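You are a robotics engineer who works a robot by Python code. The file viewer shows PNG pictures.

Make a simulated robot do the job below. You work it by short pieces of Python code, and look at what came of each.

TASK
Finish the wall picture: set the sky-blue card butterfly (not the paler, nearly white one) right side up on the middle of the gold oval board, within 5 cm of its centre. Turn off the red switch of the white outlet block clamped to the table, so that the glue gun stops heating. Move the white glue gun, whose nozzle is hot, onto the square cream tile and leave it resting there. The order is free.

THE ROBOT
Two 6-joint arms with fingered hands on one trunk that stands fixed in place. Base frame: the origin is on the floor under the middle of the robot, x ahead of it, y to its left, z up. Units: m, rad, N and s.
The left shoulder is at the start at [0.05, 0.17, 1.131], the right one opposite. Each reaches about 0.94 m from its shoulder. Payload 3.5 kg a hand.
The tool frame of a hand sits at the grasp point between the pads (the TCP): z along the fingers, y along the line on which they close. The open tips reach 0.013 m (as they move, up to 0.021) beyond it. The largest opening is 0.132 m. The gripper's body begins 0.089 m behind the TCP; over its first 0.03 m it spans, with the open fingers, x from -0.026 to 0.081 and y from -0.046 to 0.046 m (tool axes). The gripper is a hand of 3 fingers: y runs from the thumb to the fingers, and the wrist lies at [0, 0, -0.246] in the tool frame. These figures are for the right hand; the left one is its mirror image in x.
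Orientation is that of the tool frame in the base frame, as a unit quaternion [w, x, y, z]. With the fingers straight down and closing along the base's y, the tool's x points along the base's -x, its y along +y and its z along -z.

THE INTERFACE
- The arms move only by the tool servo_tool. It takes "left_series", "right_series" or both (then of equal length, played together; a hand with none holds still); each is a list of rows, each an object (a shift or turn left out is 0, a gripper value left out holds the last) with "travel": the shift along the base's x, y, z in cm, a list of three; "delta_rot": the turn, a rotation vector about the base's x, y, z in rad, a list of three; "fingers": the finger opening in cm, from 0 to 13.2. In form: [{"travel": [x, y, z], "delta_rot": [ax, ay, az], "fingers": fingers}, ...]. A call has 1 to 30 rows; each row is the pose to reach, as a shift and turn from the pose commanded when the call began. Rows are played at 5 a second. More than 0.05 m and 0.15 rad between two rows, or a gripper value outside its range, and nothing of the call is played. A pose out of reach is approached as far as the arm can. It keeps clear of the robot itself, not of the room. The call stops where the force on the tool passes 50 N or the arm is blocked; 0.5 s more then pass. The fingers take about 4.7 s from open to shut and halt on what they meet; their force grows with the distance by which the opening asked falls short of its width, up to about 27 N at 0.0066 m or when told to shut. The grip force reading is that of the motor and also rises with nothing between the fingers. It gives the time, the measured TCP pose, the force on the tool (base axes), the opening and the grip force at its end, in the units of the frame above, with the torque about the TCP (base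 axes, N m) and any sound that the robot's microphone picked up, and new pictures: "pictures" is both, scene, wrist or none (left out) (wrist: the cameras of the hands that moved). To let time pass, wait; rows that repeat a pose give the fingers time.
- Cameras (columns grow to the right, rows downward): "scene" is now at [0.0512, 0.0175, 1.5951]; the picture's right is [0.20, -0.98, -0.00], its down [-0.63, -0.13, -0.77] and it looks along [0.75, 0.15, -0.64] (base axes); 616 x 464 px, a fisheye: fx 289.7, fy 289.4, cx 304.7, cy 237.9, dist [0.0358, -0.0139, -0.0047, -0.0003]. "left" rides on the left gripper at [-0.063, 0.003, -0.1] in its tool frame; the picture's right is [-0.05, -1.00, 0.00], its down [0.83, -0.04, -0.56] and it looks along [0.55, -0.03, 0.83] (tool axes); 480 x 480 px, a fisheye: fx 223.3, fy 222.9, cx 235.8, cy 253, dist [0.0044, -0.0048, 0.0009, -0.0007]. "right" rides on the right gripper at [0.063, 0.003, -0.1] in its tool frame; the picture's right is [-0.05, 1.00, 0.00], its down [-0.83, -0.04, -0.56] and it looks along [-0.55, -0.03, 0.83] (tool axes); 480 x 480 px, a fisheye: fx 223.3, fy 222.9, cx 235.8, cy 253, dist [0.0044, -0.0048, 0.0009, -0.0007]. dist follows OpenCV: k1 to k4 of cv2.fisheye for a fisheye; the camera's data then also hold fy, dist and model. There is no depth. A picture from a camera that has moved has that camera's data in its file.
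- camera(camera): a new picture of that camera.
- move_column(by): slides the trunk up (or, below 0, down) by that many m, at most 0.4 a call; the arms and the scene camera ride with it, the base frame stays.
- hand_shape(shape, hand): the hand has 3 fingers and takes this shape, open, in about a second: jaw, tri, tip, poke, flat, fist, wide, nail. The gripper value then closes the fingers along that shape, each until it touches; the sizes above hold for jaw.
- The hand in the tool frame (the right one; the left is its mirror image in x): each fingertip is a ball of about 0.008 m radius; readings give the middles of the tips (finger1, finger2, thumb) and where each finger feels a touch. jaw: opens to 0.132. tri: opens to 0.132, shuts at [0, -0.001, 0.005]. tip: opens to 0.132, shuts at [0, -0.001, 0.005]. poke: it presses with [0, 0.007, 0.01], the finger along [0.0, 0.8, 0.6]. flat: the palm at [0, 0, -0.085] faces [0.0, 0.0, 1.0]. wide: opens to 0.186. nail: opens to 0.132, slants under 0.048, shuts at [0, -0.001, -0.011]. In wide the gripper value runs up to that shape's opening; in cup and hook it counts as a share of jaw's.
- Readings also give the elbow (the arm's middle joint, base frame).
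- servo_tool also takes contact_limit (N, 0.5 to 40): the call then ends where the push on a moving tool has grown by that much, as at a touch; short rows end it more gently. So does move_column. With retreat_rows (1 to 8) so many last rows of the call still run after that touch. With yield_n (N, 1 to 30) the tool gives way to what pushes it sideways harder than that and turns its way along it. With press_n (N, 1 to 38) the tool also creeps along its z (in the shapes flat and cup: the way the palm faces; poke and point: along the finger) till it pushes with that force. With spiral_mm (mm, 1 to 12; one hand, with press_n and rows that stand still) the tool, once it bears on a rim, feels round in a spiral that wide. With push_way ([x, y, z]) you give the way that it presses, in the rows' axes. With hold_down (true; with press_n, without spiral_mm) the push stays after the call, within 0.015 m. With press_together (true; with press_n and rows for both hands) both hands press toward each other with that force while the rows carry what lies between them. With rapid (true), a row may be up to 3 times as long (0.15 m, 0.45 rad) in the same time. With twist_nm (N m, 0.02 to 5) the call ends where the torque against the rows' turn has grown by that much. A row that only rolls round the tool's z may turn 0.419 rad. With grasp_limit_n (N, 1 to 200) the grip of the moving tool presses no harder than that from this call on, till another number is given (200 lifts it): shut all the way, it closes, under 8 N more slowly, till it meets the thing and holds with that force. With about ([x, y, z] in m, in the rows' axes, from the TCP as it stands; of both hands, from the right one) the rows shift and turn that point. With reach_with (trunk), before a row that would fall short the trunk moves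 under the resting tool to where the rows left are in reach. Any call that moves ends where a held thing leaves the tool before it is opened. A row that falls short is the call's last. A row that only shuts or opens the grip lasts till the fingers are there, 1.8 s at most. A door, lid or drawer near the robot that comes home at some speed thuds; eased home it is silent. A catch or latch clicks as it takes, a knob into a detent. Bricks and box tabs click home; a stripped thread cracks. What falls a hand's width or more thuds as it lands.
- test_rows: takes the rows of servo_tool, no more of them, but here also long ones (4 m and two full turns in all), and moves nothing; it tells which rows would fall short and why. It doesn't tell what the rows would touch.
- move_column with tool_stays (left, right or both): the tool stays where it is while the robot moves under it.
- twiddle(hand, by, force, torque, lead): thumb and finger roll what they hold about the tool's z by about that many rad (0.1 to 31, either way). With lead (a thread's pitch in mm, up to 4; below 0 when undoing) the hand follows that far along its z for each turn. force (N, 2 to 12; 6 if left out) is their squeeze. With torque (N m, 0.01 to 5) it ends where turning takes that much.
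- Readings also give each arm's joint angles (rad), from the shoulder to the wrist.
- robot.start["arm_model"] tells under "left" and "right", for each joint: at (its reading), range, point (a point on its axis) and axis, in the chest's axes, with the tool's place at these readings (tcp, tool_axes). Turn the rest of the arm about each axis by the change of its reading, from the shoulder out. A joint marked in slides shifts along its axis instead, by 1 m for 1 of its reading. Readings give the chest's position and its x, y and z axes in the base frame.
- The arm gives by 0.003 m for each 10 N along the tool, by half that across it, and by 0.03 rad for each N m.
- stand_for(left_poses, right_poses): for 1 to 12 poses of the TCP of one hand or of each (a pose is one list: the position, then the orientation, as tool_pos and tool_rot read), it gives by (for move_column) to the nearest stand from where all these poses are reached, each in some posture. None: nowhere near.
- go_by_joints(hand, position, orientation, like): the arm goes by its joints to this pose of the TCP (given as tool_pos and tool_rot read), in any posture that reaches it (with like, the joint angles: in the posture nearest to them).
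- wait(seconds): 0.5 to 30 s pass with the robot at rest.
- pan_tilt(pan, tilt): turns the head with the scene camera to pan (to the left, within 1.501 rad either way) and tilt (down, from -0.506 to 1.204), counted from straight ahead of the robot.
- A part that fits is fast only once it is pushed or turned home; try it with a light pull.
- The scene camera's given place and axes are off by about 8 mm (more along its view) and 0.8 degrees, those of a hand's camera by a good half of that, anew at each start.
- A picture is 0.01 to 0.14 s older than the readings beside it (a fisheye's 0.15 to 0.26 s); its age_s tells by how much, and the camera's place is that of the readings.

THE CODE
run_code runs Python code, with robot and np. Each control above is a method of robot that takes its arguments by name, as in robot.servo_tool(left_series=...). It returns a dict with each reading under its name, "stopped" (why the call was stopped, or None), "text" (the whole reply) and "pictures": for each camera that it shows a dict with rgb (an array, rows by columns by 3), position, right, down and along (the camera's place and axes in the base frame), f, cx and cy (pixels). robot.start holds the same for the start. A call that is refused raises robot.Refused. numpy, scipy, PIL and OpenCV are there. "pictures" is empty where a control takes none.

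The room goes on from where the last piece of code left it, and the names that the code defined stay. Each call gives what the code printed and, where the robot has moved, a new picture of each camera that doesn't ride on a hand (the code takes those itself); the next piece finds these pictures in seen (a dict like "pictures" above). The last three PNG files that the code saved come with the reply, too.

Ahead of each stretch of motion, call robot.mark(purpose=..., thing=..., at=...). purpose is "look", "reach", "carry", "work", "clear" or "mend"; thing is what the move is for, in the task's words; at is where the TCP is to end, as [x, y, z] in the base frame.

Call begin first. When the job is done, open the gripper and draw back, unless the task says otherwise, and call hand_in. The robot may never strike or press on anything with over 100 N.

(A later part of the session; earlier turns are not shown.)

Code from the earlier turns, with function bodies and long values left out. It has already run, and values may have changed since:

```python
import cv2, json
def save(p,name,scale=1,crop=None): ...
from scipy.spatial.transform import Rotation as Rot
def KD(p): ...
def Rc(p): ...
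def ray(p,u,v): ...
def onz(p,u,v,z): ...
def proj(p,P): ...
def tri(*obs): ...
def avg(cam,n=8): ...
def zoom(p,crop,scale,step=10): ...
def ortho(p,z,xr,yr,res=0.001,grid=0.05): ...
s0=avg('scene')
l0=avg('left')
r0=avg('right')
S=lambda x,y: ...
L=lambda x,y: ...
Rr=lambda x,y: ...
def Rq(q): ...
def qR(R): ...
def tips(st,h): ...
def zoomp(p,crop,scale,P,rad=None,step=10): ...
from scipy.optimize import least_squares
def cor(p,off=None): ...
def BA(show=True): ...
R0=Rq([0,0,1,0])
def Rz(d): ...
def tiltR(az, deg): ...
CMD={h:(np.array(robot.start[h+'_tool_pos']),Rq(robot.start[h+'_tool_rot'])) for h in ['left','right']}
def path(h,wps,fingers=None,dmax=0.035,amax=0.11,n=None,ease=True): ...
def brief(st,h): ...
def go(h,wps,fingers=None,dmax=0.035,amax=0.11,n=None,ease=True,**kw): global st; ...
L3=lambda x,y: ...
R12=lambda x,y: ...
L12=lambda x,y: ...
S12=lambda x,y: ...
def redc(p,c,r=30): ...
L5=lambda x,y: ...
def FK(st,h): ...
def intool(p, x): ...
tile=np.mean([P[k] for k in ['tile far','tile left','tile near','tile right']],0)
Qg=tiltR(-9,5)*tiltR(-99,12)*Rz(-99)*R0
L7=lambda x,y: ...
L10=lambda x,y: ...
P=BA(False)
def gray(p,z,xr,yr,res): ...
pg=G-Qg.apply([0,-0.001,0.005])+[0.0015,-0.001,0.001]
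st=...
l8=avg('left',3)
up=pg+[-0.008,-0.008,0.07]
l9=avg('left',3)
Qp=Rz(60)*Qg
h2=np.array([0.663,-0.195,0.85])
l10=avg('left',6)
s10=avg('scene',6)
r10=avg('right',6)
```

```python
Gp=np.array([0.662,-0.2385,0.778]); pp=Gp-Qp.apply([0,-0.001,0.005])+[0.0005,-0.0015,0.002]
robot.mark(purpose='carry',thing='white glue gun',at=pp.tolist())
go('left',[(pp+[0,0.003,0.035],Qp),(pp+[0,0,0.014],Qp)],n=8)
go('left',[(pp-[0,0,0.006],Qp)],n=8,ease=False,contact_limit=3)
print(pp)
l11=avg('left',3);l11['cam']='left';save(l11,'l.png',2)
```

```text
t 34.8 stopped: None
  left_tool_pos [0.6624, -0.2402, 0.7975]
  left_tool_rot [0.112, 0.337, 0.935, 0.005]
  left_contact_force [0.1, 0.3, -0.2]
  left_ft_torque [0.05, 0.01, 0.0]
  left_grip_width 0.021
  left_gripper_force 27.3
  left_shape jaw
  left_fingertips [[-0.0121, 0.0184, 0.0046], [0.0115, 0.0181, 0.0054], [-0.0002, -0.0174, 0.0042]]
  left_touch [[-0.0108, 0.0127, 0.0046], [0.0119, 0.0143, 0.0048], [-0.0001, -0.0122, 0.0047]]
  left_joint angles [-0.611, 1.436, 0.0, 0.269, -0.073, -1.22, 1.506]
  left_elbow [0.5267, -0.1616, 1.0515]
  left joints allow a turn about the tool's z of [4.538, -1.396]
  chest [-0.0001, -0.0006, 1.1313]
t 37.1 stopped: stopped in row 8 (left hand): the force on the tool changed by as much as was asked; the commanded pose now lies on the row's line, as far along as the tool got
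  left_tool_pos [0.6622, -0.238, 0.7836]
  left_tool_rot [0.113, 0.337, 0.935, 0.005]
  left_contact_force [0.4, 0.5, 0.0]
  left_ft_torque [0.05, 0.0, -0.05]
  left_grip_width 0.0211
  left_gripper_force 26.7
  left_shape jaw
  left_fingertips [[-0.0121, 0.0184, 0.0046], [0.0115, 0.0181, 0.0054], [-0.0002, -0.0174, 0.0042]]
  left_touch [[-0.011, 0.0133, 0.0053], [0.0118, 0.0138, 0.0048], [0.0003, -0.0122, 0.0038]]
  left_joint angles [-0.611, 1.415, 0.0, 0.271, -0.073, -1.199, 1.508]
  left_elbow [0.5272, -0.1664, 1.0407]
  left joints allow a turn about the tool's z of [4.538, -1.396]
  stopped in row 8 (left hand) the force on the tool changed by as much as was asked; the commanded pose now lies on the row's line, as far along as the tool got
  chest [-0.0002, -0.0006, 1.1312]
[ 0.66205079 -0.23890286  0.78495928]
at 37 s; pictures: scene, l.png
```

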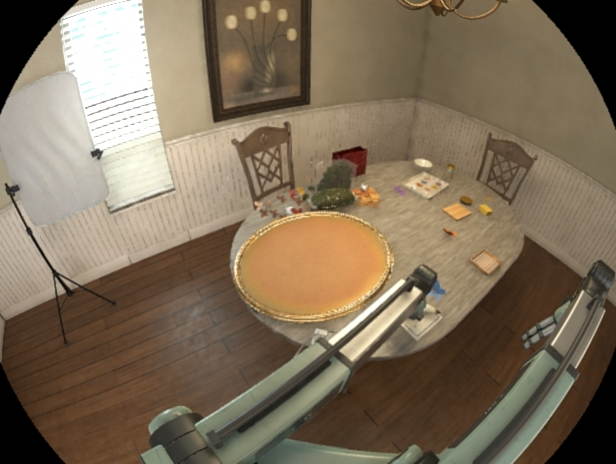

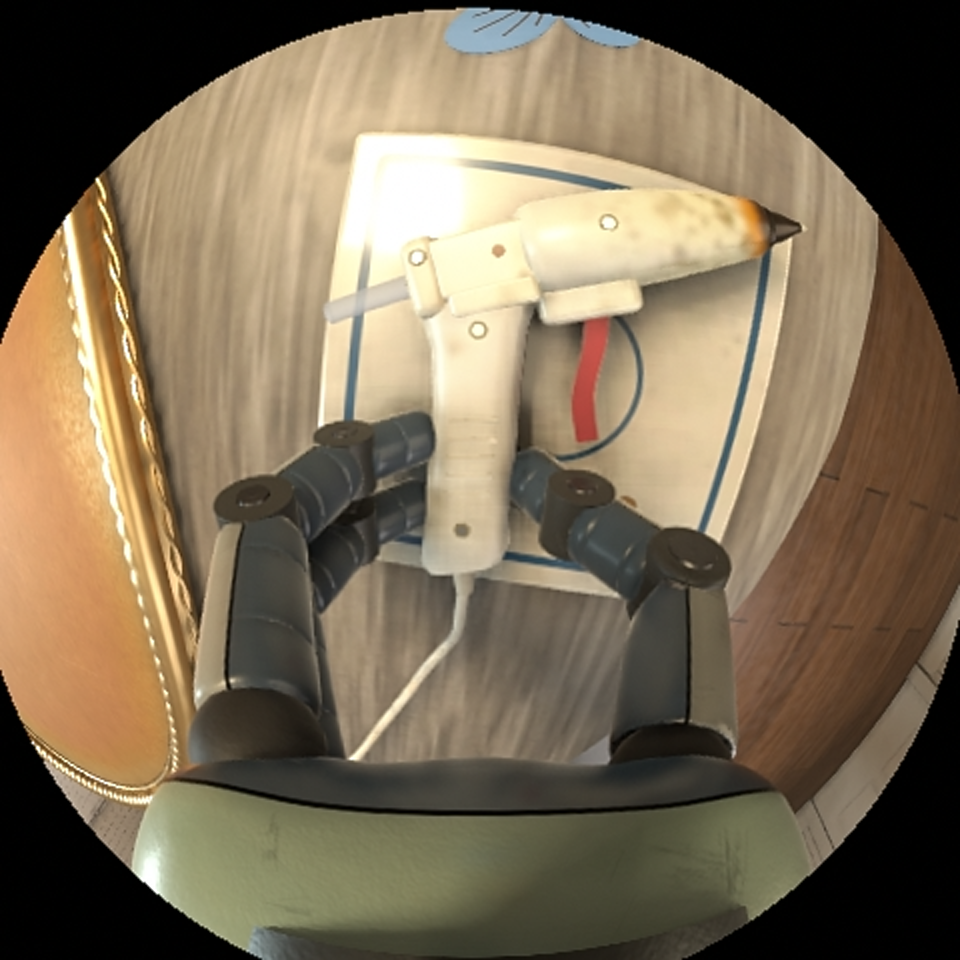

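```python
l11=avg('left',4);l11['cam']='left'
c11=cor(l11)
for nm,(u,v) in dict(nozzle=(402,114.3),stick=(163,156),handle=(220,287)).items():
    X=onz(c11,u,v,0.779);print(nm,X.round(4),Rz(-45).apply(X-tile).round(4))
print('far corner',onz(c11,179,66.5,.764),P['tile far'])
a=ortho(cor(l10),0.759,(0.73,0.85),(-0.42,-0.30),0.00025,0.02);b=ortho(cor(s0),0.759,(0.73,0.85),(-0.42,-0.30),0.00025,0.02);c=ortho(cor(r0),0.759,(0.73,0.85),(-0.42,-0.30),0.00025,0.02)
save(np.hstack([a,b,c]),'a.png')
s11=avg('scene',6);s11['cam']='scene'
save(ortho(cor(s11),0.78,(0.5,1.3),(-0.25,0.5),0.0008,0.1),'b.png')
save(np.hstack([zoom(r0,(300,295,345,340),14),zoom(s0,(412,268,457,313),14)]),'c.png')
```

```text
nozzle [ 0.6676 -0.3756  0.779 ] [-0.0735 -0.0689  0.0143]
stick [ 0.7254 -0.2336  0.779 ] [ 0.0678 -0.0094  0.0143]
handle [ 0.6378 -0.2092  0.779 ] [0.0232 0.0698 0.0143]
far corner [ 0.77525201 -0.27572013  0.764     ] [ 0.77673055 -0.27425134  0.76348173]
at 37 s; pictures: a.png, b.png, c.png
```

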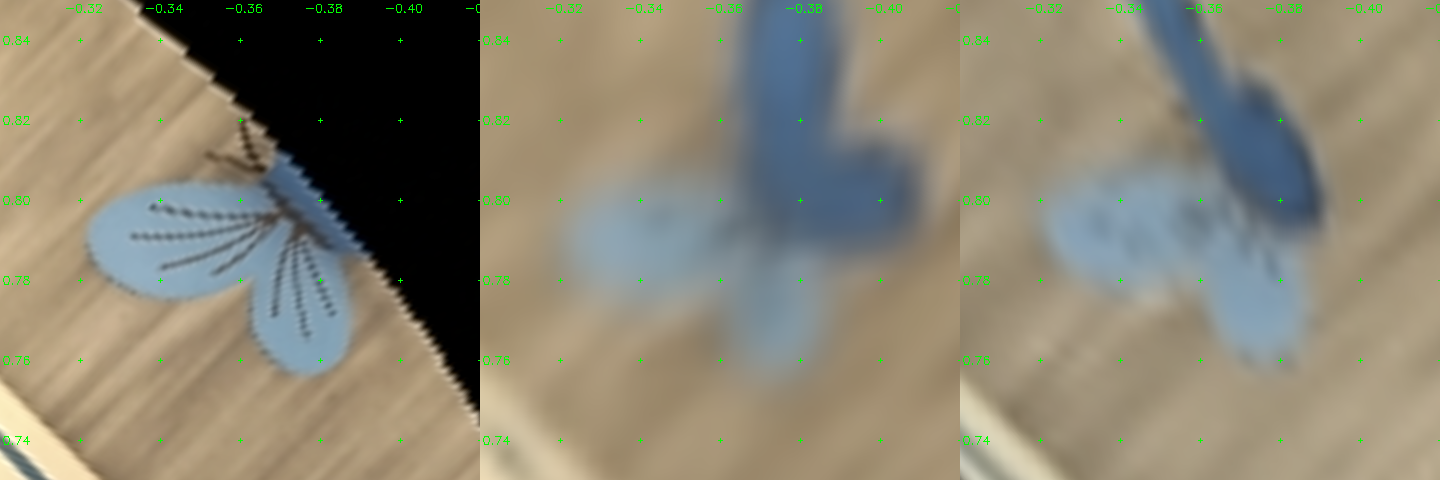

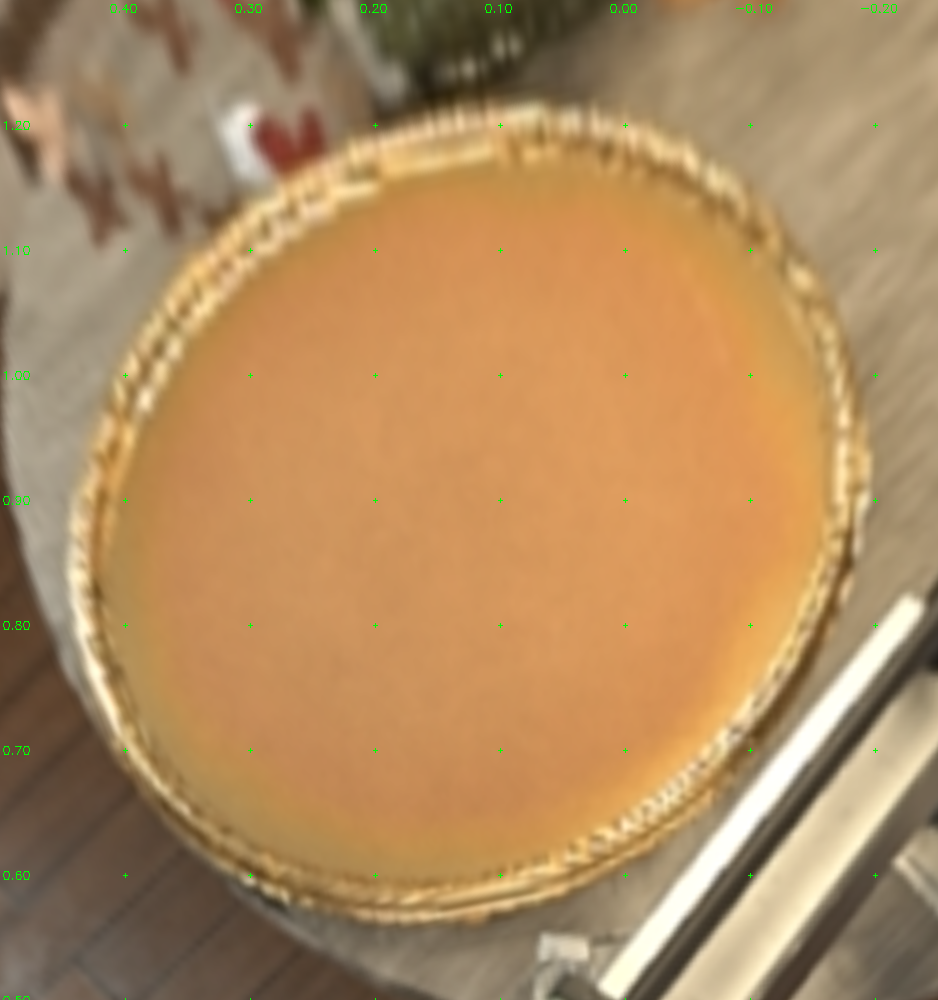

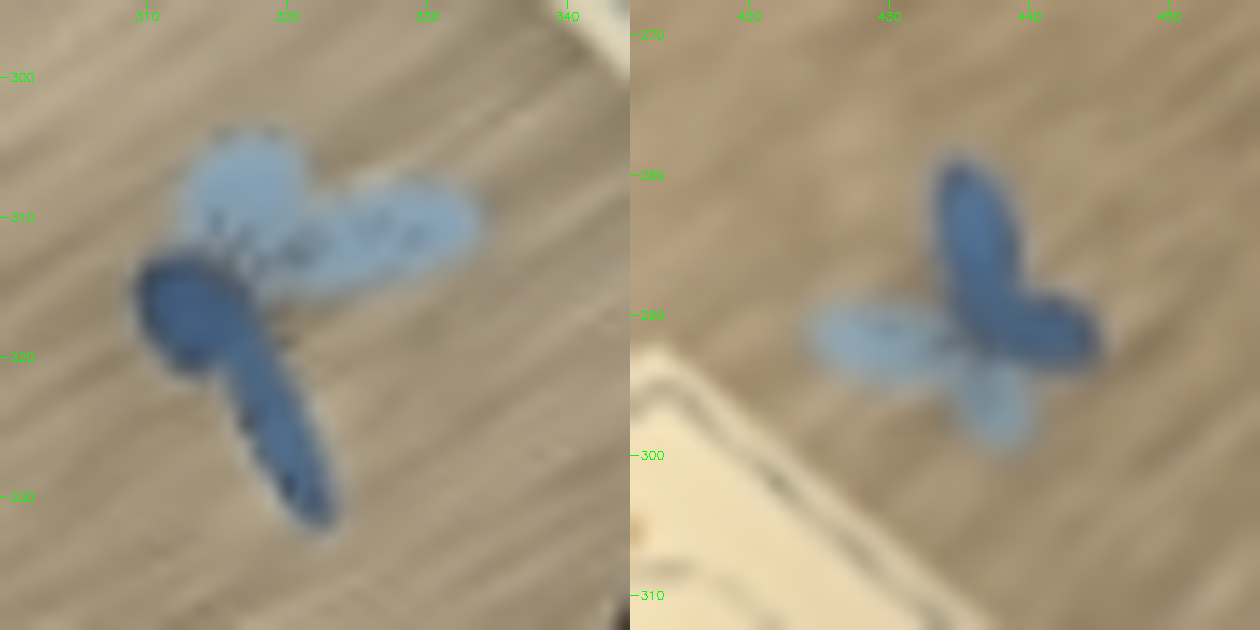

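```python
c8=cor(l8);print(proj(c8,P['nozzle']),proj(c8,P['stick']))
for nm,(u,v) in dict(nozzle=(402,114.3),stick=(163,156)).items():
    o,d=ray(c11,u,v);X=o+d*np.linalg.norm(P[nm]-c8['position']);print(nm,X.round(4),Rz(-45).apply(X-tile).round(4))
# board outline (ortho at z=0.78)
E=np.array([[68,560],[90,430],[150,300],[215,228],[320,155],[420,117],[530,102],[630,115],[720,165],[800,255],[850,360],[871,470],[858,560],[800,690],[720,795],[600,880],[480,917],[400,922],[280,895],[180,835],[100,720]],np.float32)
(cx,cy),ax,an=cv2.fitEllipse(E);print('board',1.3-cy*.0008,0.5-cx*.0008,np.array(ax)*.0008,an)
a=ortho(cor(l0),0.78,(0.5,1.3),(-0.25,0.5),0.0012,0.1);b=ortho(cor(l10),0.78,(0.5,1.3),(-0.25,0.5),0.0012,0.1)
for im in (a,b): cv2.ellipse(im,((cx/1.5,cy/1.5),(ax[0]/1.5,ax[1]/1.5),an),(255,0,0),1)
save(np.hstack([a,b]),'b.png')
# butterfly model: two ellipses a wing
def bframe(x):
    o=np.array(x[:3]);a=np.array([np.cos(x[3]),np.sin(x[3]),0]);l=np.array([-a[1],a[0],0]);z=np.array([0,0,1.])
    return o,a,l*np.cos(x[4])+z*np.sin(x[4]),-l*np.cos(x[5])+z*np.sin(x[5])
def bmask(x,O,D,soft):
    o,a,w1,w2=bframe(x);m=np.zeros(D.shape[:-1])
    for w in (w1,w2):
        n=np.cross(a,w);t=((o-O)@n)/(D@n);X=O+D*t[...,None]-o;s=X@a;q=X@w
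        for c0,c1,ra,rb,th in (x[6:11],x[11:16]):
            e=np.hypot(((s-c0)*np.cos(th)+(q-c1)*np.sin(th))/ra,(-(s-c0)*np.sin(th)+(q-c1)*np.cos(th))/rb)
            m=np.maximum(m,1/(1+np.exp(np.clip((e-1)*rb/soft,-30,30)))/(1+np.exp(np.clip(-(q+.0005)/soft,-30,30))))
    return m
def bdata(p,crop,up=3):
    c=cor(p);us=np.arange(crop[0],crop[2],1/up);vs=np.arange(crop[1],crop[3],1/up);U,V=np.meshgrid(us,vs)
    K,Dd=KD(c);x=(U-c['cx'])/c['f'];y=(V-c['cy'])/c['fy'];td=np.hypot(x,y)+1e-9;t=td.copy();k=c['dist']
    for i in range(15): t=td/(1+k[0]*t**2+k[1]*t**4+k[2]*t**6+k[3]*t**8)
    D=np.stack([np.sin(t)*x/td,np.sin(t)*y/td,np.cos(t)],-1)@Rc(c).T
    im=cv2.remap(p['rgb'].astype(np.float32),U.astype(np.float32),V.astype(np.float32),cv2.INTER_LINEAR)
    br=im[...,2]-im[...,0];valid=im.sum(2)>110;lo=np.percentile(br[valid],25);hi=np.percentile(br[valid],96)
    return c['position'],D,np.clip((br-lo)/(hi-lo)*1.6-.3,0,1),valid,im
BD=[bdata(r0,(303,298,340,338)),bdata(s0,(418,273,452,305)),bdata(l10,(255,8,345,52),1.5)]
xb=np.array([0.797,-0.374,0.759,np.radians(43),0.0,np.radians(80),0.014,0.023,0.026,0.014,np.radians(55),-0.014,0.014,0.02,0.013,np.radians(135)])
def fitb(BD,xb,shift=(0,1)):
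    def f(x):
        r=[]
        for i,(O,D,m,valid,im) in enumerate(BD):
            r.append(((cv2.GaussianBlur(bmask(x,O+x[16+3*i:19+3*i],D,.0004),None,1.2)-m)*valid).ravel())
        r.append(x[16:]/.001);r.append([(x[6]+x[11])/.001]);return np.concatenate(r)
    return least_squares(f,np.r_[xb[:16],np.zeros(3*len(BD))],x_scale=np.r_[[.001]*3,[.03]*3,[.001]*4,.03,[.001]*4,.03,[.001]*3*len(BD)],max_nfev=40).x
xb=fitb(BD,xb);print(xb.round(4),np.degrees(xb[3:6]))
def showb(BD,xb,name):
    o=[]
    for i,(O,D,m,valid,im) in enumerate(BD):
        f=400/im.shape[0];I=cv2.resize(im.astype(np.uint8),None,fx=f,fy=f);M=cv2.resize(bmask(xb,O+xb[16+3*i:19+3*i],D,.0003),I.shape[1::-1])
        cv2.drawContours(I,cv2.findContours((M>.5).astype(np.uint8),cv2.RETR_LIST,1)[0],-1,(255,0,0),1);o.append(I)
    save(np.hstack(o),name)
showb(BD,xb,'a.png')
```

```text
[397.35844798 118.23274879] [162.32967273 155.67183669]
nozzle [ 0.6684 -0.3713  0.7842] [-0.0698 -0.0664  0.0196]
stick [ 0.7247 -0.2343  0.7812] [ 0.0669 -0.0094  0.0165]
board 0.8899501953125 0.12646870117187498 [0.60558867 0.68746704] 39.173805236816406
[ 7.9560e-01 -3.7360e-01  7.6080e-01  7.9560e-01 -2.3800e-02  1.3314e+00
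  1.4300e-02  2.1500e-02  2.7400e-02  1.4700e-02  8.3120e-01 -1.4300e-02
  1.4400e-02  1.9200e-02  1.2800e-02  2.5537e+00 -8.0000e-04  5.0000e-04
 -8.0000e-04  5.0000e-04 -6.0000e-04  7.0000e-04  4.0000e-04  1.0000e-04
  1.0000e-04] [45.58579424 -1.36565188 76.28425192]
at 37 s; pictures: b.png, a.png
```

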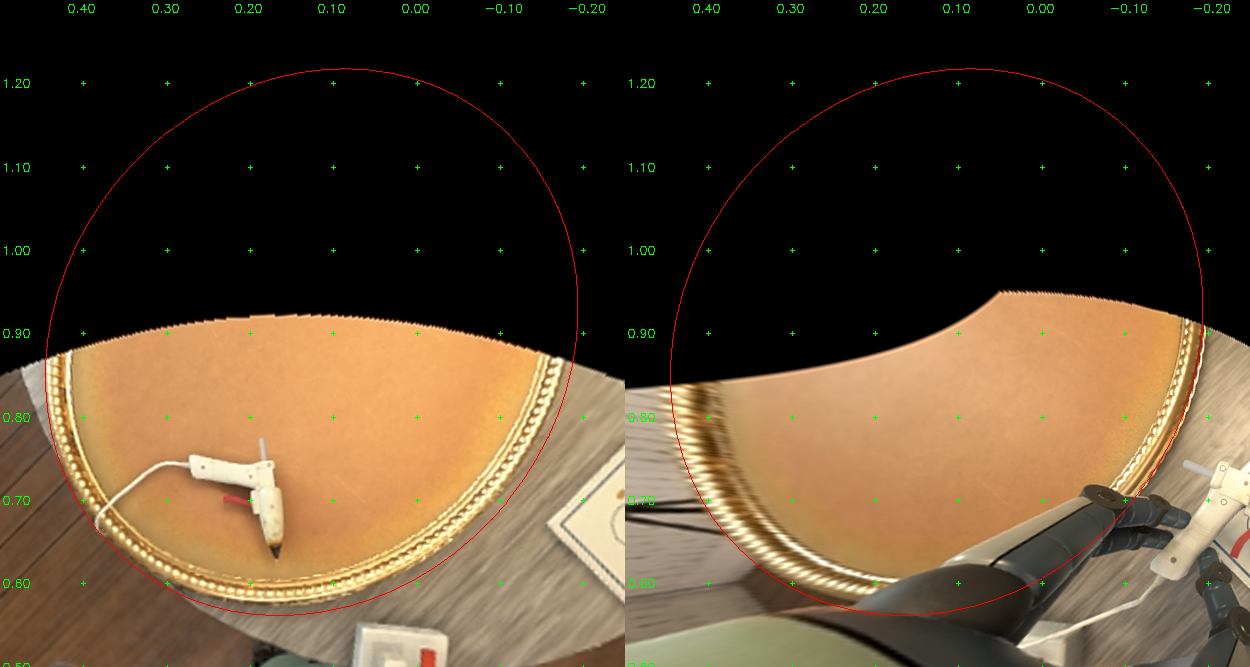

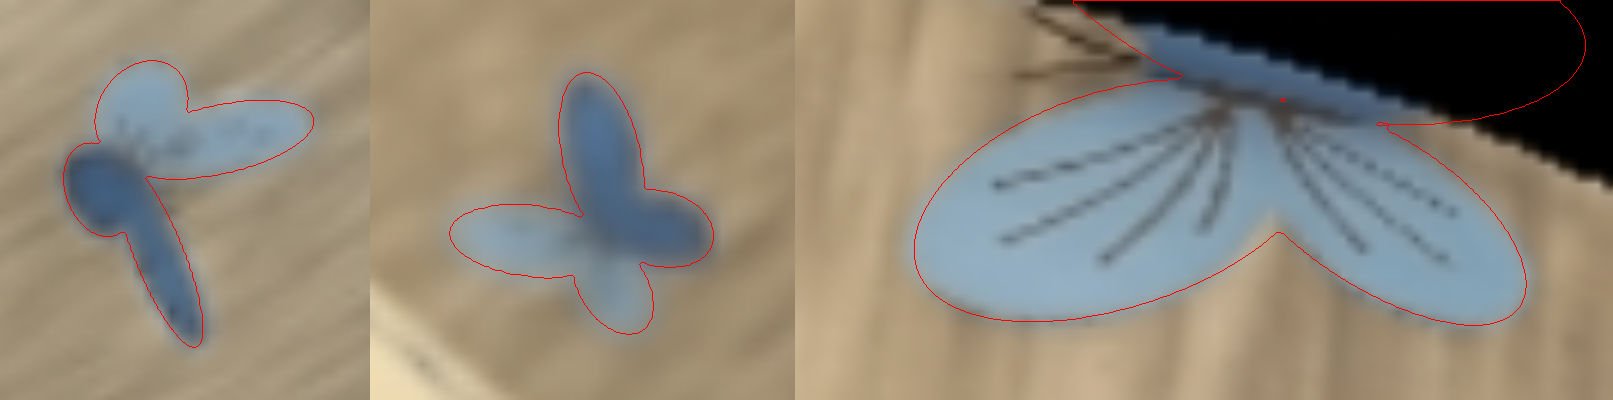

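```python
CMD['left']=(np.array([0.6621,-0.2389,0.7845]),Qp)
upl=CMD['left'][0]-Qp.apply([0,0,0.07])
robot.mark(purpose='clear',thing='white glue gun',at=upl.tolist())
rows=[{'fingers':3.8}]+path('left',[(upl,Qp)],n=6)
st=robot.servo_tool(left_series=rows);CMD['left']=(upl,Qp);brief(st,'left')
l12=avg('left',3);l12['cam']='left';save(l12,'l.png',2)
def bgrasp(xb,t=57,off=12,sh=0.005):
    o,a,w1,w2=bframe(xb);t=np.radians(t)
    tip=o+a*(xb[6]+sh*np.cos(xb[10]))+w2*(xb[7]+sh*np.sin(xb[10]))
    z=np.sin(t)*a-np.cos(t)*w2;x=np.cos(t)*a+np.sin(t)*w2;y=np.cross(z,x)
    Q=Rot.from_matrix(np.array([x,y,z]).T)*Rot.from_euler('x',-off,degrees=True)
    return tip-Q.apply([0,-0.0005,0.005]),Q
C=np.array([0.892,0.125])
for t,off in [(55,11),(57,11),(57,12),(57,13),(59,12)]:
    pb,Qb=bgrasp(xb,t,off);w=pb+Qb.apply([0,0,-.246]);z=Qb.apply([0,0,1]);az=np.degrees(np.arctan2(z[1],z[0]))
    o,a,w1,w2=bframe(xb);com=o+a*0.003+(w1+w2)*0.006
    Qd=Rz(19.3-az)*Qb;pd=np.r_[C,com[2]+0.01]+Rz(19.3-az).apply(pb-com);wd=pd+Qd.apply([0,0,-.246])
    print(t,off,pb.round(4),w.round(3),np.linalg.norm(w-[0.05,-0.17,0.99]).round(4),round(az,1),pd.round(3),np.linalg.norm(wd-[0.05,-0.17,0.99]).round(4))
```

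```text
t 39.7 stopped: None
  left_tool_pos [0.647, -0.2347, 0.8519]
  left_tool_rot [0.113, 0.337, 0.935, 0.005]
  left_contact_force [0.4, -0.2, 0.2]
  left_ft_torque [0.01, 0.0, 0.03]
  left_grip_width 0.0393
  left_gripper_force 0.1
  left_shape jaw
  left_fingertips [[-0.012, 0.0275, 0.0046], [0.0116, 0.0275, 0.0053], [0.0002, -0.0285, 0.0044]]
  left_joint angles [-0.62, 1.513, 0.0, 0.248, -0.072, -1.297, 1.51]
  left_elbow [0.5111, -0.1581, 1.0994]
  left joints allow a turn about the tool's z of [4.538, -1.396]
  chest [-0.0002, -0.0006, 1.1313]
55 11 [ 0.8096 -0.3683  0.7882] [ 0.662 -0.501  0.934] 0.6979 41.9 [0.906 0.119 0.798] 0.7068
57 11 [ 0.8095 -0.3683  0.788 ] [ 0.657 -0.503  0.927] 0.6956 41.5 [0.906 0.119 0.798] 0.7025
57 12 [ 0.8094 -0.3683  0.788 ] [ 0.655 -0.499  0.927] 0.6916 40.3 [0.906 0.12  0.798] 0.703
57 13 [ 0.8094 -0.3682  0.788 ] [ 0.652 -0.496  0.928] 0.6877 39.1 [0.906 0.12  0.798] 0.7035
59 12 [ 0.8093 -0.3683  0.7879] [ 0.65  -0.501  0.92 ] 0.6894 40.0 [0.906 0.12  0.798] 0.6989
at 40 s; pictures: scene, l.png
```

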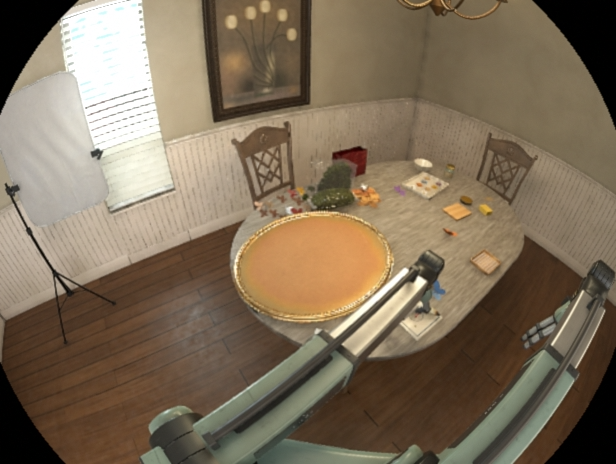

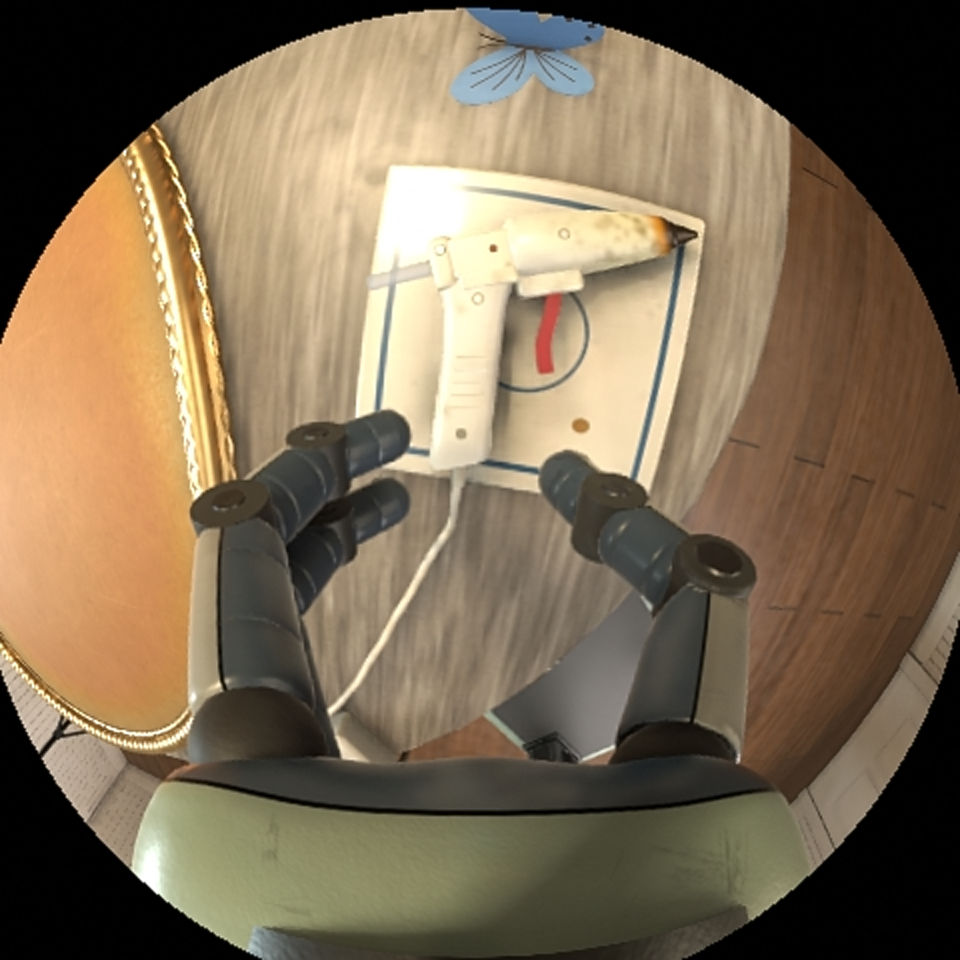

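```python
l12=avg('left',6);l12['cam']='left'
BD=BD[:3]+[bdata(l12,(218,6,308,58),1.5)]
xb=fitb(BD,xb);print(xb.round(4),np.degrees(xb[3:6]));showb(BD[::3],np.r_[xb[:19],xb[25:]],'a.png')
pb,Qb=bgrasp(xb,57,12);pre=pb-Qb.apply([0,0,0.06])+[0,0,0.005];print(pb,pre)
DZ=0.14
CMD['right']=(np.array([0.4141,-0.5675,1.0295]),R0)
park=np.array([0.52,0.33,1.03]);Qk=Rz(55)*Qp
lw=[([0.63,-0.08,0.94],Rz(14)*Qp),(park,Qk)];rw=[(pre+[0,0,DZ],Qb)]
lr=path('left',lw,n=28);rr=path('right',rw,fingers=3.0,n=28)
print(np.degrees((Qb*R0.inv()).as_rotvec()))
print(robot.test_rows(left_series=lr,right_series=rr)['text'])
z=Qb.apply([0,0,1]);az=np.degrees(np.arctan2(z[1],z[0]));Qd=Rz(19.3-az)*Qb
print(robot.stand_for(right_poses=[pb.tolist()+qR(Qb),[0.896,0.117,0.798]+qR(Qd)])['text'])
```

```text
[ 7.9600e-01 -3.7390e-01  7.6050e-01  7.9210e-01 -1.9200e-02  1.3268e+00
  1.4800e-02  2.1900e-02  2.6900e-02  1.4300e-02  8.4620e-01 -1.4800e-02
  1.4700e-02  1.8900e-02  1.2500e-02  2.5402e+00 -6.0000e-04  1.0000e-04
 -9.0000e-04  5.0000e-04 -8.0000e-04  8.0000e-04  8.0000e-04 -2.0000e-04
 -1.0000e-04 -7.0000e-04  9.0000e-04  2.0000e-04] [45.38396761 -1.09932676 76.02055243]
[ 0.81020709 -0.36849276  0.78815834] [ 0.77251657 -0.40045068  0.82718944]
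[  66.34572041   30.32215157 -133.60742336]
every row is in reach
left fingertips at the last pose, as now bent (base frame): [[0.524, 0.36, 1.029], [0.502, 0.354, 1.024], [0.528, 0.304, 1.023]]
right fingertips at the last pose, as now bent (base frame): [[0.824, -0.455, 0.966], [0.812, -0.461, 0.947], [0.732, -0.338, 0.976]]
by: None
at 40 s; pictures: scene, a.png
```

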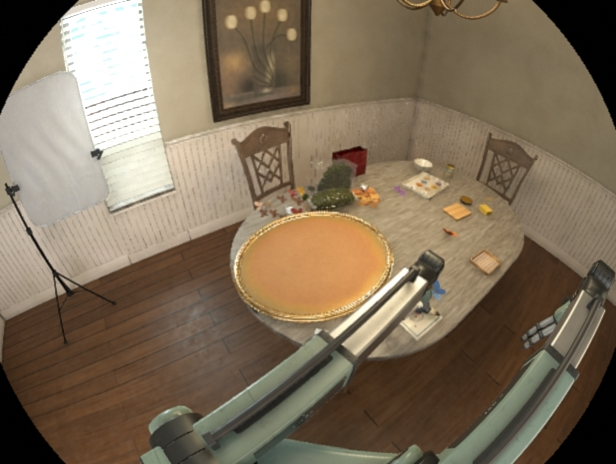

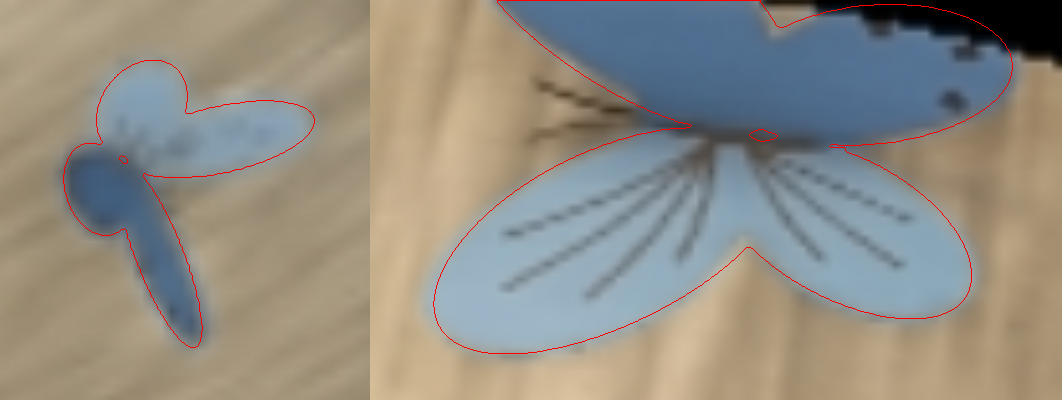

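```python
print(robot.stand_for(right_poses=[pb.tolist()+qR(Qb)])['text'])
print(robot.test_rows(left_series=lr,right_series=path('right',rw+[(pb+[0,0,DZ],Qb)],n=28))['text'])
e=np.array([np.cos(np.radians(19.3)),np.sin(np.radians(19.3)),0])
for back in (0,0.005,0.01,0.015,0.02,0.03):
    pd=np.array([0.906,0.12,0.798])-e*back
    print(back,robot.stand_for(right_poses=[pd.tolist()+qR(Qd)])['text'])
    print(robot.test_rows(left_series=lr,right_series=path('right',rw+[(pd+[0,0,DZ],Qd)],n=28))['text'].split('left fingertips')[0])
```

```text
by: None
right hand would fall short: row 9, 10, 11, 12, 15, 16, 17 (row 9: joint 5 at its end (1 is at the shoulder); short by 0.014 m and 0.122 rad; another posture of the arm reaches the last pose; with reach_with the robot looks for a place from which the rows are in reach)
left fingertips at the last pose, as now bent (base frame): [[0.524, 0.36, 1.029], [0.502, 0.354, 1.024], [0.528, 0.304, 1.023]]
right fingertips at the last pose, as now bent (base frame): [[0.862, -0.423, 0.927], [0.849, -0.429, 0.908], [0.77, -0.306, 0.937]]
0 by: None
right hand would fall short: row 7, 8, 9, 10, 11, 12, 13, 14, 15, 16, 28 (row 7: joint 3, 5 at its end (1 is at the shoulder); short by 0.004 m and 0.017 rad; no clear posture reaches the last pose from here; with reach_with the robot looks for a place from which the rows are in reach)

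0.005 by: None
right hand would fall short: row 7, 8, 9, 10, 11, 12, 13, 14, 15, 16 (row 7: joint 3, 5 at its end (1 is at the shoulder); short by 0.005 m and 0.017 rad; no clear posture reaches the last pose from here; with reach_with the robot looks for a place from which the rows are in reach)

0.01 by: None
right hand would fall short: row 7, 8, 9, 10, 11, 12, 13, 14, 15, 16, 17 (row 7: joint 3, 5 at its end (1 is at the shoulder); short by 0.006 m and 0.035 rad; no clear posture reaches the last pose from here; with reach_with the robot looks for a place from which the rows are in reach)

0.015 by: None
right hand would fall short: row 7, 8, 9, 10, 11, 12, 13, 14, 15, 16, 17 (row 7: joint 3, 5 at its end (1 is at the shoulder); short by 0.006 m and 0.035 rad; no clear posture reaches the last pose from here; with reach_with the robot looks for a place from which the rows are in reach)

0.02 by: None
right hand would fall short: row 7, 8, 9, 10, 11, 12, 13, 14, 15, 16, 17 (row 7: joint 3, 5 at its end (1 is at the shoulder); short by 0.007 m and 0.035 rad; no clear posture reaches the last pose from here; with reach_with the robot looks for a place from which the rows are in reach)

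0.03 by: None
right hand would fall short: row 7, 8, 9, 10, 11, 12, 13, 14, 15, 16, 17 (row 7: joint 3, 5 at its end (1 is at the shoulder); short by 0.008 m and 0.035 rad; no clear posture reaches the last pose from here; with reach_with the robot looks for a place from which the rows are in reach)
at 40 s; pictures: scene
```

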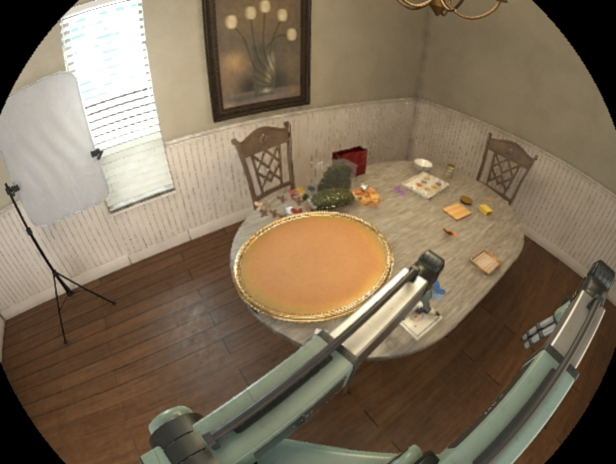

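```python
def split(Q):
    z=Q.apply([0,0,1]);ax=np.cross([0,0,-1],z);s=np.linalg.norm(ax);rv=ax/max(s,1e-9)*np.arctan2(s,-z[2])
    return rv,(Rot.from_rotvec(rv).inv()*Q*R0.inv()).as_rotvec()[2]
def blend(A,B,k=8):
    (ra,ya),(rb,yb)=split(A[1]),split(B[1]);dy=(yb-ya+np.pi)%(2*np.pi)-np.pi
    wa=A[0]+A[1].apply([0,0,-.246]);wb=B[0]+B[1].apply([0,0,-.246]);out=[]
    for s in np.arange(1,k+1)/k:
        Q=Rot.from_rotvec(ra+(rb-ra)*s)*Rot.from_rotvec([0,0,ya+dy*s])*R0
        out.append((wa+(wb-wa)*s+Q.apply([0,0,.246]),Q))
    return out
rw=blend(CMD['right'],(pre+[0,0,DZ],Qb));print([w[0].round(3).tolist() for w in rw])
rr=path('right',rw,fingers=3.0,n=28)
print(robot.test_rows(left_series=lr,right_series=rr)['text'])
print(robot.test_rows(left_series=lr,right_series=path('right',rw+[(pb+[0,0,DZ],Qb)],n=28))['text'].split('left fingertips')[0])
pd=np.array([0.906,0.12,0.798])-e*0.01
print(robot.test_rows(left_series=lr,right_series=path('right',rw+blend(rw[-1],(pd+[0,0,DZ],Qd)),n=28))['text'].split('left fingertips')[0])
```

```text
[[0.462, -0.544, 1.01], [0.51, -0.52, 0.994], [0.557, -0.498, 0.982], [0.603, -0.475, 0.973], [0.648, -0.455, 0.968], [0.692, -0.435, 0.965], [0.733, -0.417, 0.965], [0.773, -0.4, 0.967]]
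every row is in reach
left fingertips at the last pose, as now bent (base frame): [[0.524, 0.36, 1.029], [0.502, 0.354, 1.024], [0.528, 0.304, 1.023]]
right fingertips at the last pose, as now bent (base frame): [[0.824, -0.455, 0.966], [0.812, -0.461, 0.947], [0.732, -0.338, 0.976]]
every row is in reach

every row is in reach
at 40 s; pictures: scene
```

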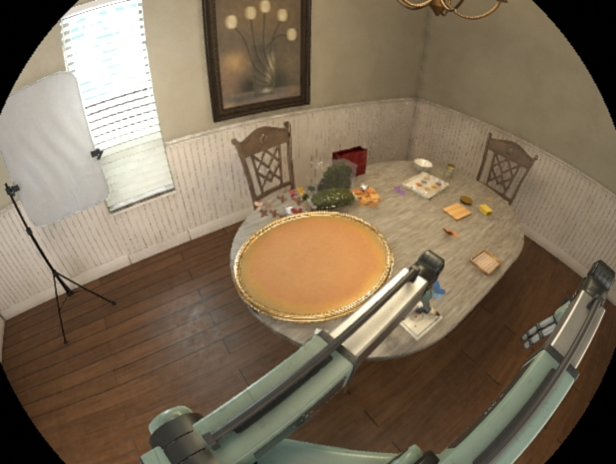

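```python
robot.mark(purpose='reach',thing='sky-blue card butterfly',at=pre.tolist())
st=robot.servo_tool(left_series=lr,right_series=rr);brief(st,'right');print(st['left_tool_pos'])
assert not st['stopped']
CMD['left']=(park,Qk);CMD['right']=(pre+[0,0,DZ],Qb)
r13=robot.camera(camera='right')['pictures']['right'];r13['cam']='right'
st=robot.move_column(by=-DZ);brief(st,'right');print(st['left_tool_pos'])
CMD['left']=(park-[0,0,DZ],Qk);CMD['right']=(pre.copy(),Qb)
save(r13,'a.png',2)
```

```text
t 46.6 stopped: None
  right_tool_pos [0.7724, -0.402, 0.969]
  right_tool_rot [-0.195, 0.851, 0.242, 0.424]
  right_contact_force [0.3, -0.3, -0.2]
  right_ft_torque [0.0, 0.02, 0.01]
  right_grip_width 0.0313
  right_gripper_force 0.1
  right_shape jaw
  right_fingertips [[0.0127, 0.0233, 0.0054], [-0.0117, 0.0235, 0.0049], [0.0, -0.0244, 0.0045]]
  right_joint angles [0.569, 1.538, 0.0, 0.253, 0.958, -1.304, 0.297]
  right_elbow [0.5317, -0.4784, 1.113]
  left joints allow a turn about the tool's z of [4.538, -1.396]
  right joints allow a turn about the tool's z of [2.618, -3.316]
  chest [0.0, 0.0001, 1.1313]
[0.5198, 0.3296, 1.0303]
t 49.1 stopped: None
  right_tool_pos [0.7722, -0.4011, 0.8288]
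  right_tool_rot [-0.195, 0.851, 0.242, 0.424]
  right_contact_force [-0.1, 0.1, 0.7]
  right_ft_torque [0.0, 0.04, 0.0]
  right_grip_width 0.0313
  right_gripper_force 0.0
  right_shape jaw
  right_fingertips [[0.0127, 0.0233, 0.0054], [-0.0117, 0.0235, 0.0049], [0.0, -0.0244, 0.0045]]
  right_joint angles [0.569, 1.534, 0.0, 0.253, 0.958, -1.304, 0.293]
  right_elbow [0.5335, -0.478, 0.9744]
  chest [0.0006, 0.0005, 0.9926]
[0.5197, 0.3306, 0.888]
at 49 s; pictures: scene, a.png
```

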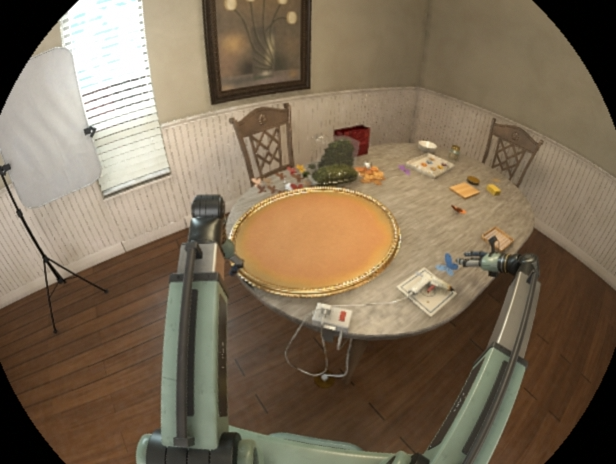

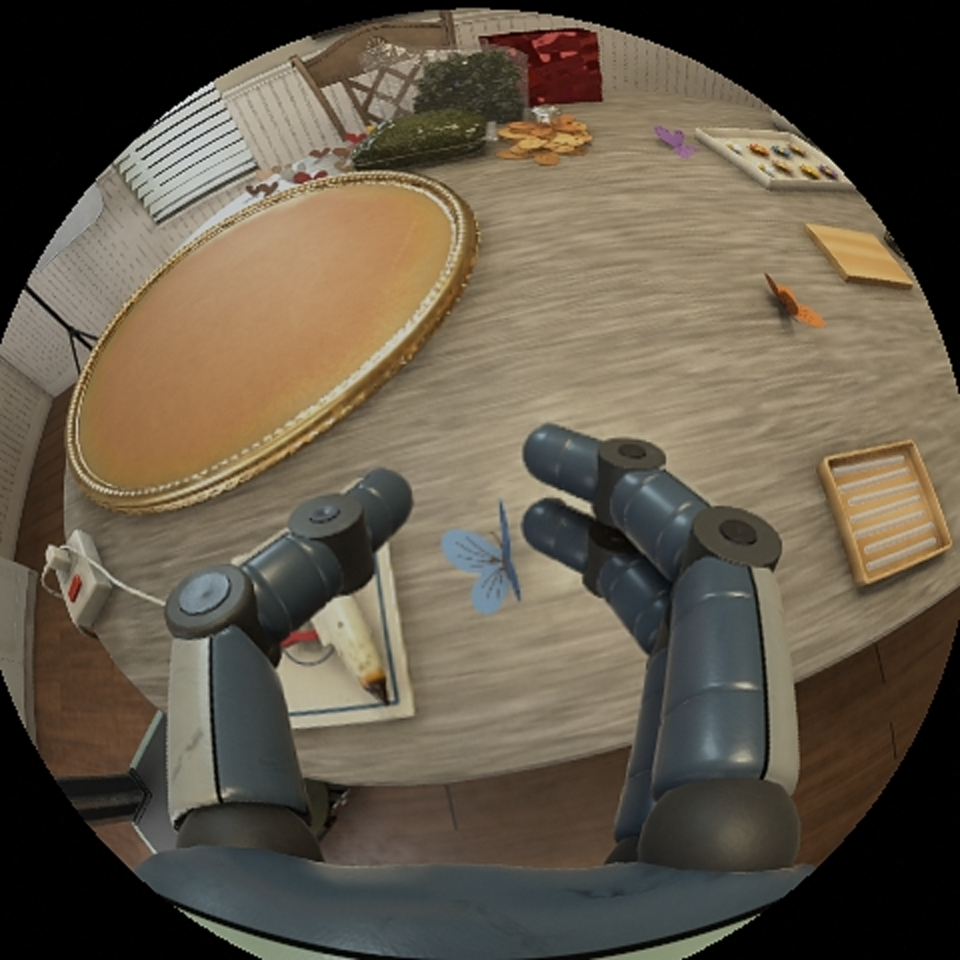

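```python
r14=avg('right',6);r14['cam']='right';st14=st
def boutline(x):
    o,a,w1,w2=bframe(x);out=[]
    for w in (w1,w2):
        for c0,c1,ra,rb,th in (x[6:11],x[11:16]):
            for t in np.linspace(0,2*np.pi,20,endpoint=False):
                s=c0+ra*np.cos(t)*np.cos(th)-rb*np.sin(t)*np.sin(th);q=c1+ra*np.cos(t)*np.sin(th)+rb*np.sin(t)*np.cos(th);out.append(o+a*s+w*q)
    return np.array(out)
save(zoomp(cor(r14),(0,0,480,480),2,[intool(r14,t) for t in st['right_fingertips']],.007,40),'r.png')
save(zoomp(cor(r14),(160,130,310,280),7,boutline(xb)),'a.png')
print(intool(r14,[0,0,0]),FK(st,'right'),st['right_tool_pos'],CMD['right'][0])
```

```text
[ 0.77344039 -0.40180665  0.8288215 ] [ 0.77226862 -0.39989131  0.82950156] [0.7722, -0.4011, 0.8288] [ 0.77251657 -0.40045068  0.82718944]
at 49 s; pictures: r.png, a.png
```

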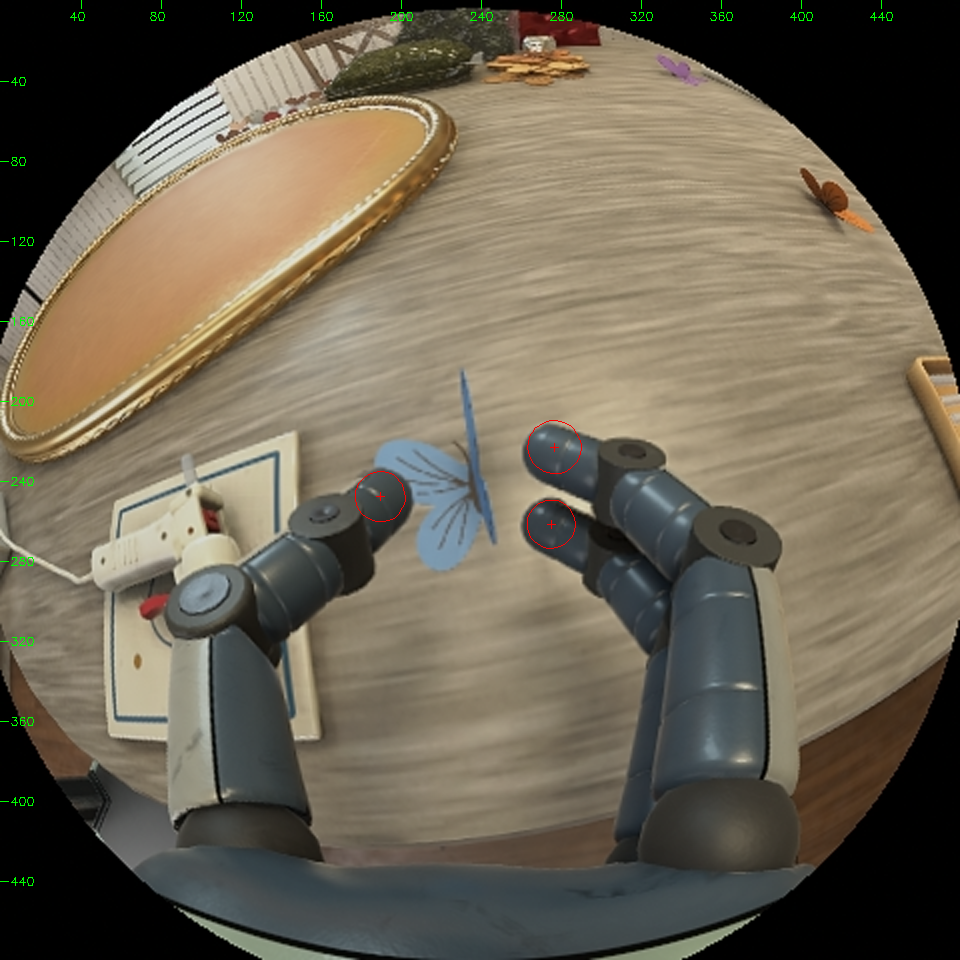

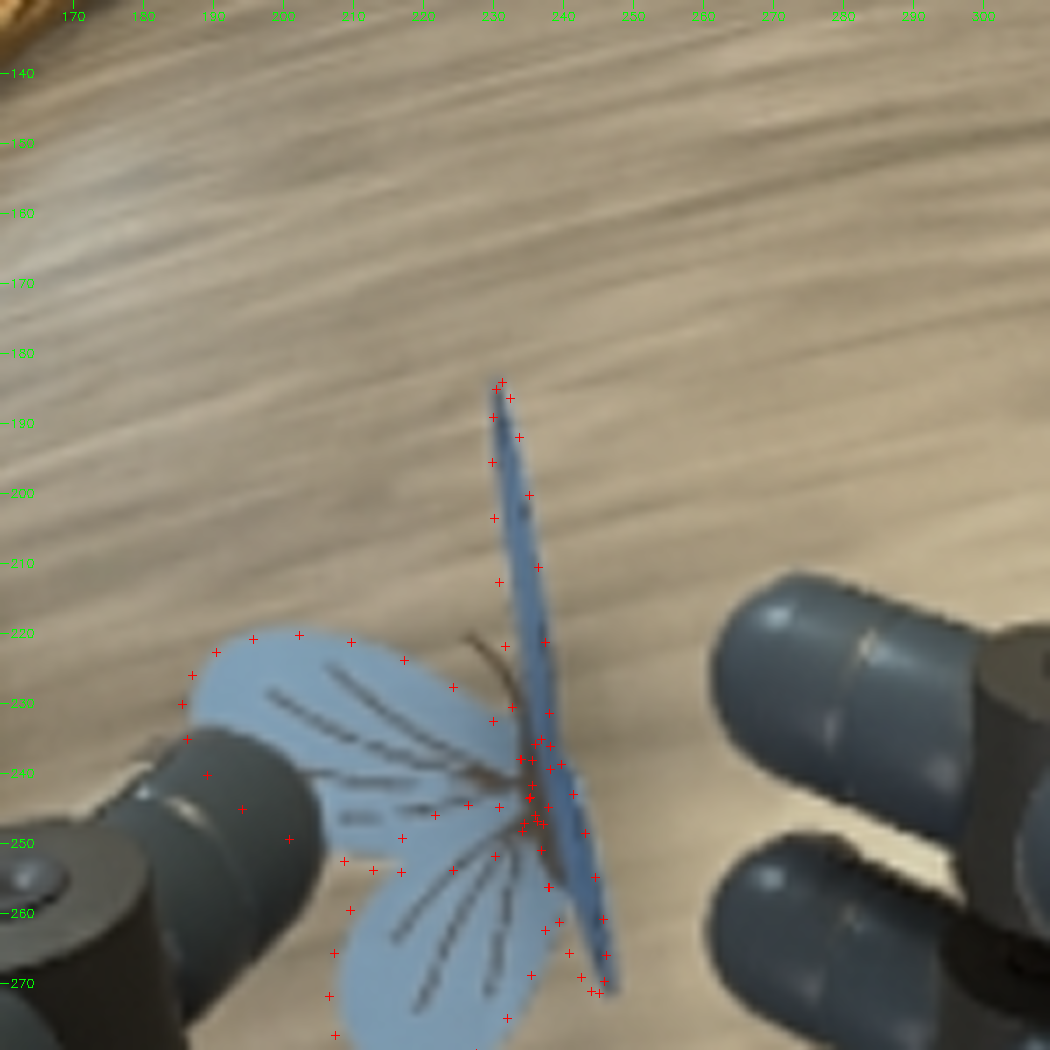

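```python
pbc=pb+[-0.0003,0.0005,-0.001]
robot.mark(purpose='reach',thing='sky-blue card butterfly',at=pbc.tolist())
go('right',[(pbc,Qb)],fingers=2.0,n=10)
print(tips(st,'right'))
r15=avg('right',4);r15['cam']='right';st15=st
save(zoomp(cor(r15),(140,150,330,340),5,boutline(xb)),'a.png')
o,a,w1,w2=bframe(xb);n=np.cross(a,w2)
for t in st['right_fingertips']:
    X=intool(r15,t)-o;print(np.round([X@a,X@w2,X@n],4))
```

```text
t 51.6 stopped: None
  right_tool_pos [0.8103, -0.3691, 0.7895]
  right_tool_rot [-0.195, 0.851, 0.242, 0.424]
  right_contact_force [-0.1, -0.4, -0.1]
  right_ft_torque [-0.02, 0.0, 0.01]
  right_grip_width 0.0195
  right_gripper_force 0.0
  right_shape jaw
  right_fingertips [[0.0121, 0.0186, 0.0059], [-0.0117, 0.0181, 0.005], [0.0003, -0.0185, 0.0043]]
  right_joint angles [0.499, 1.478, 0.0, 0.272, 0.965, -1.215, 0.286]
  right_elbow [0.5658, -0.4537, 0.939]
  right joints allow a turn about the tool's z of [2.618, -3.316]
  chest [0.0006, 0.0005, 0.9925]
[[ 0.83106489 -0.37796054  0.79368215]
 [ 0.81775077 -0.38390414  0.77484315]
 [ 0.80247983 -0.35178961  0.78965884]]
[0.0214 0.0391 0.0199]
[0.0078 0.0196 0.0193]
[ 0.0201  0.0258 -0.0167]
at 52 s; pictures: scene, a.png
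```

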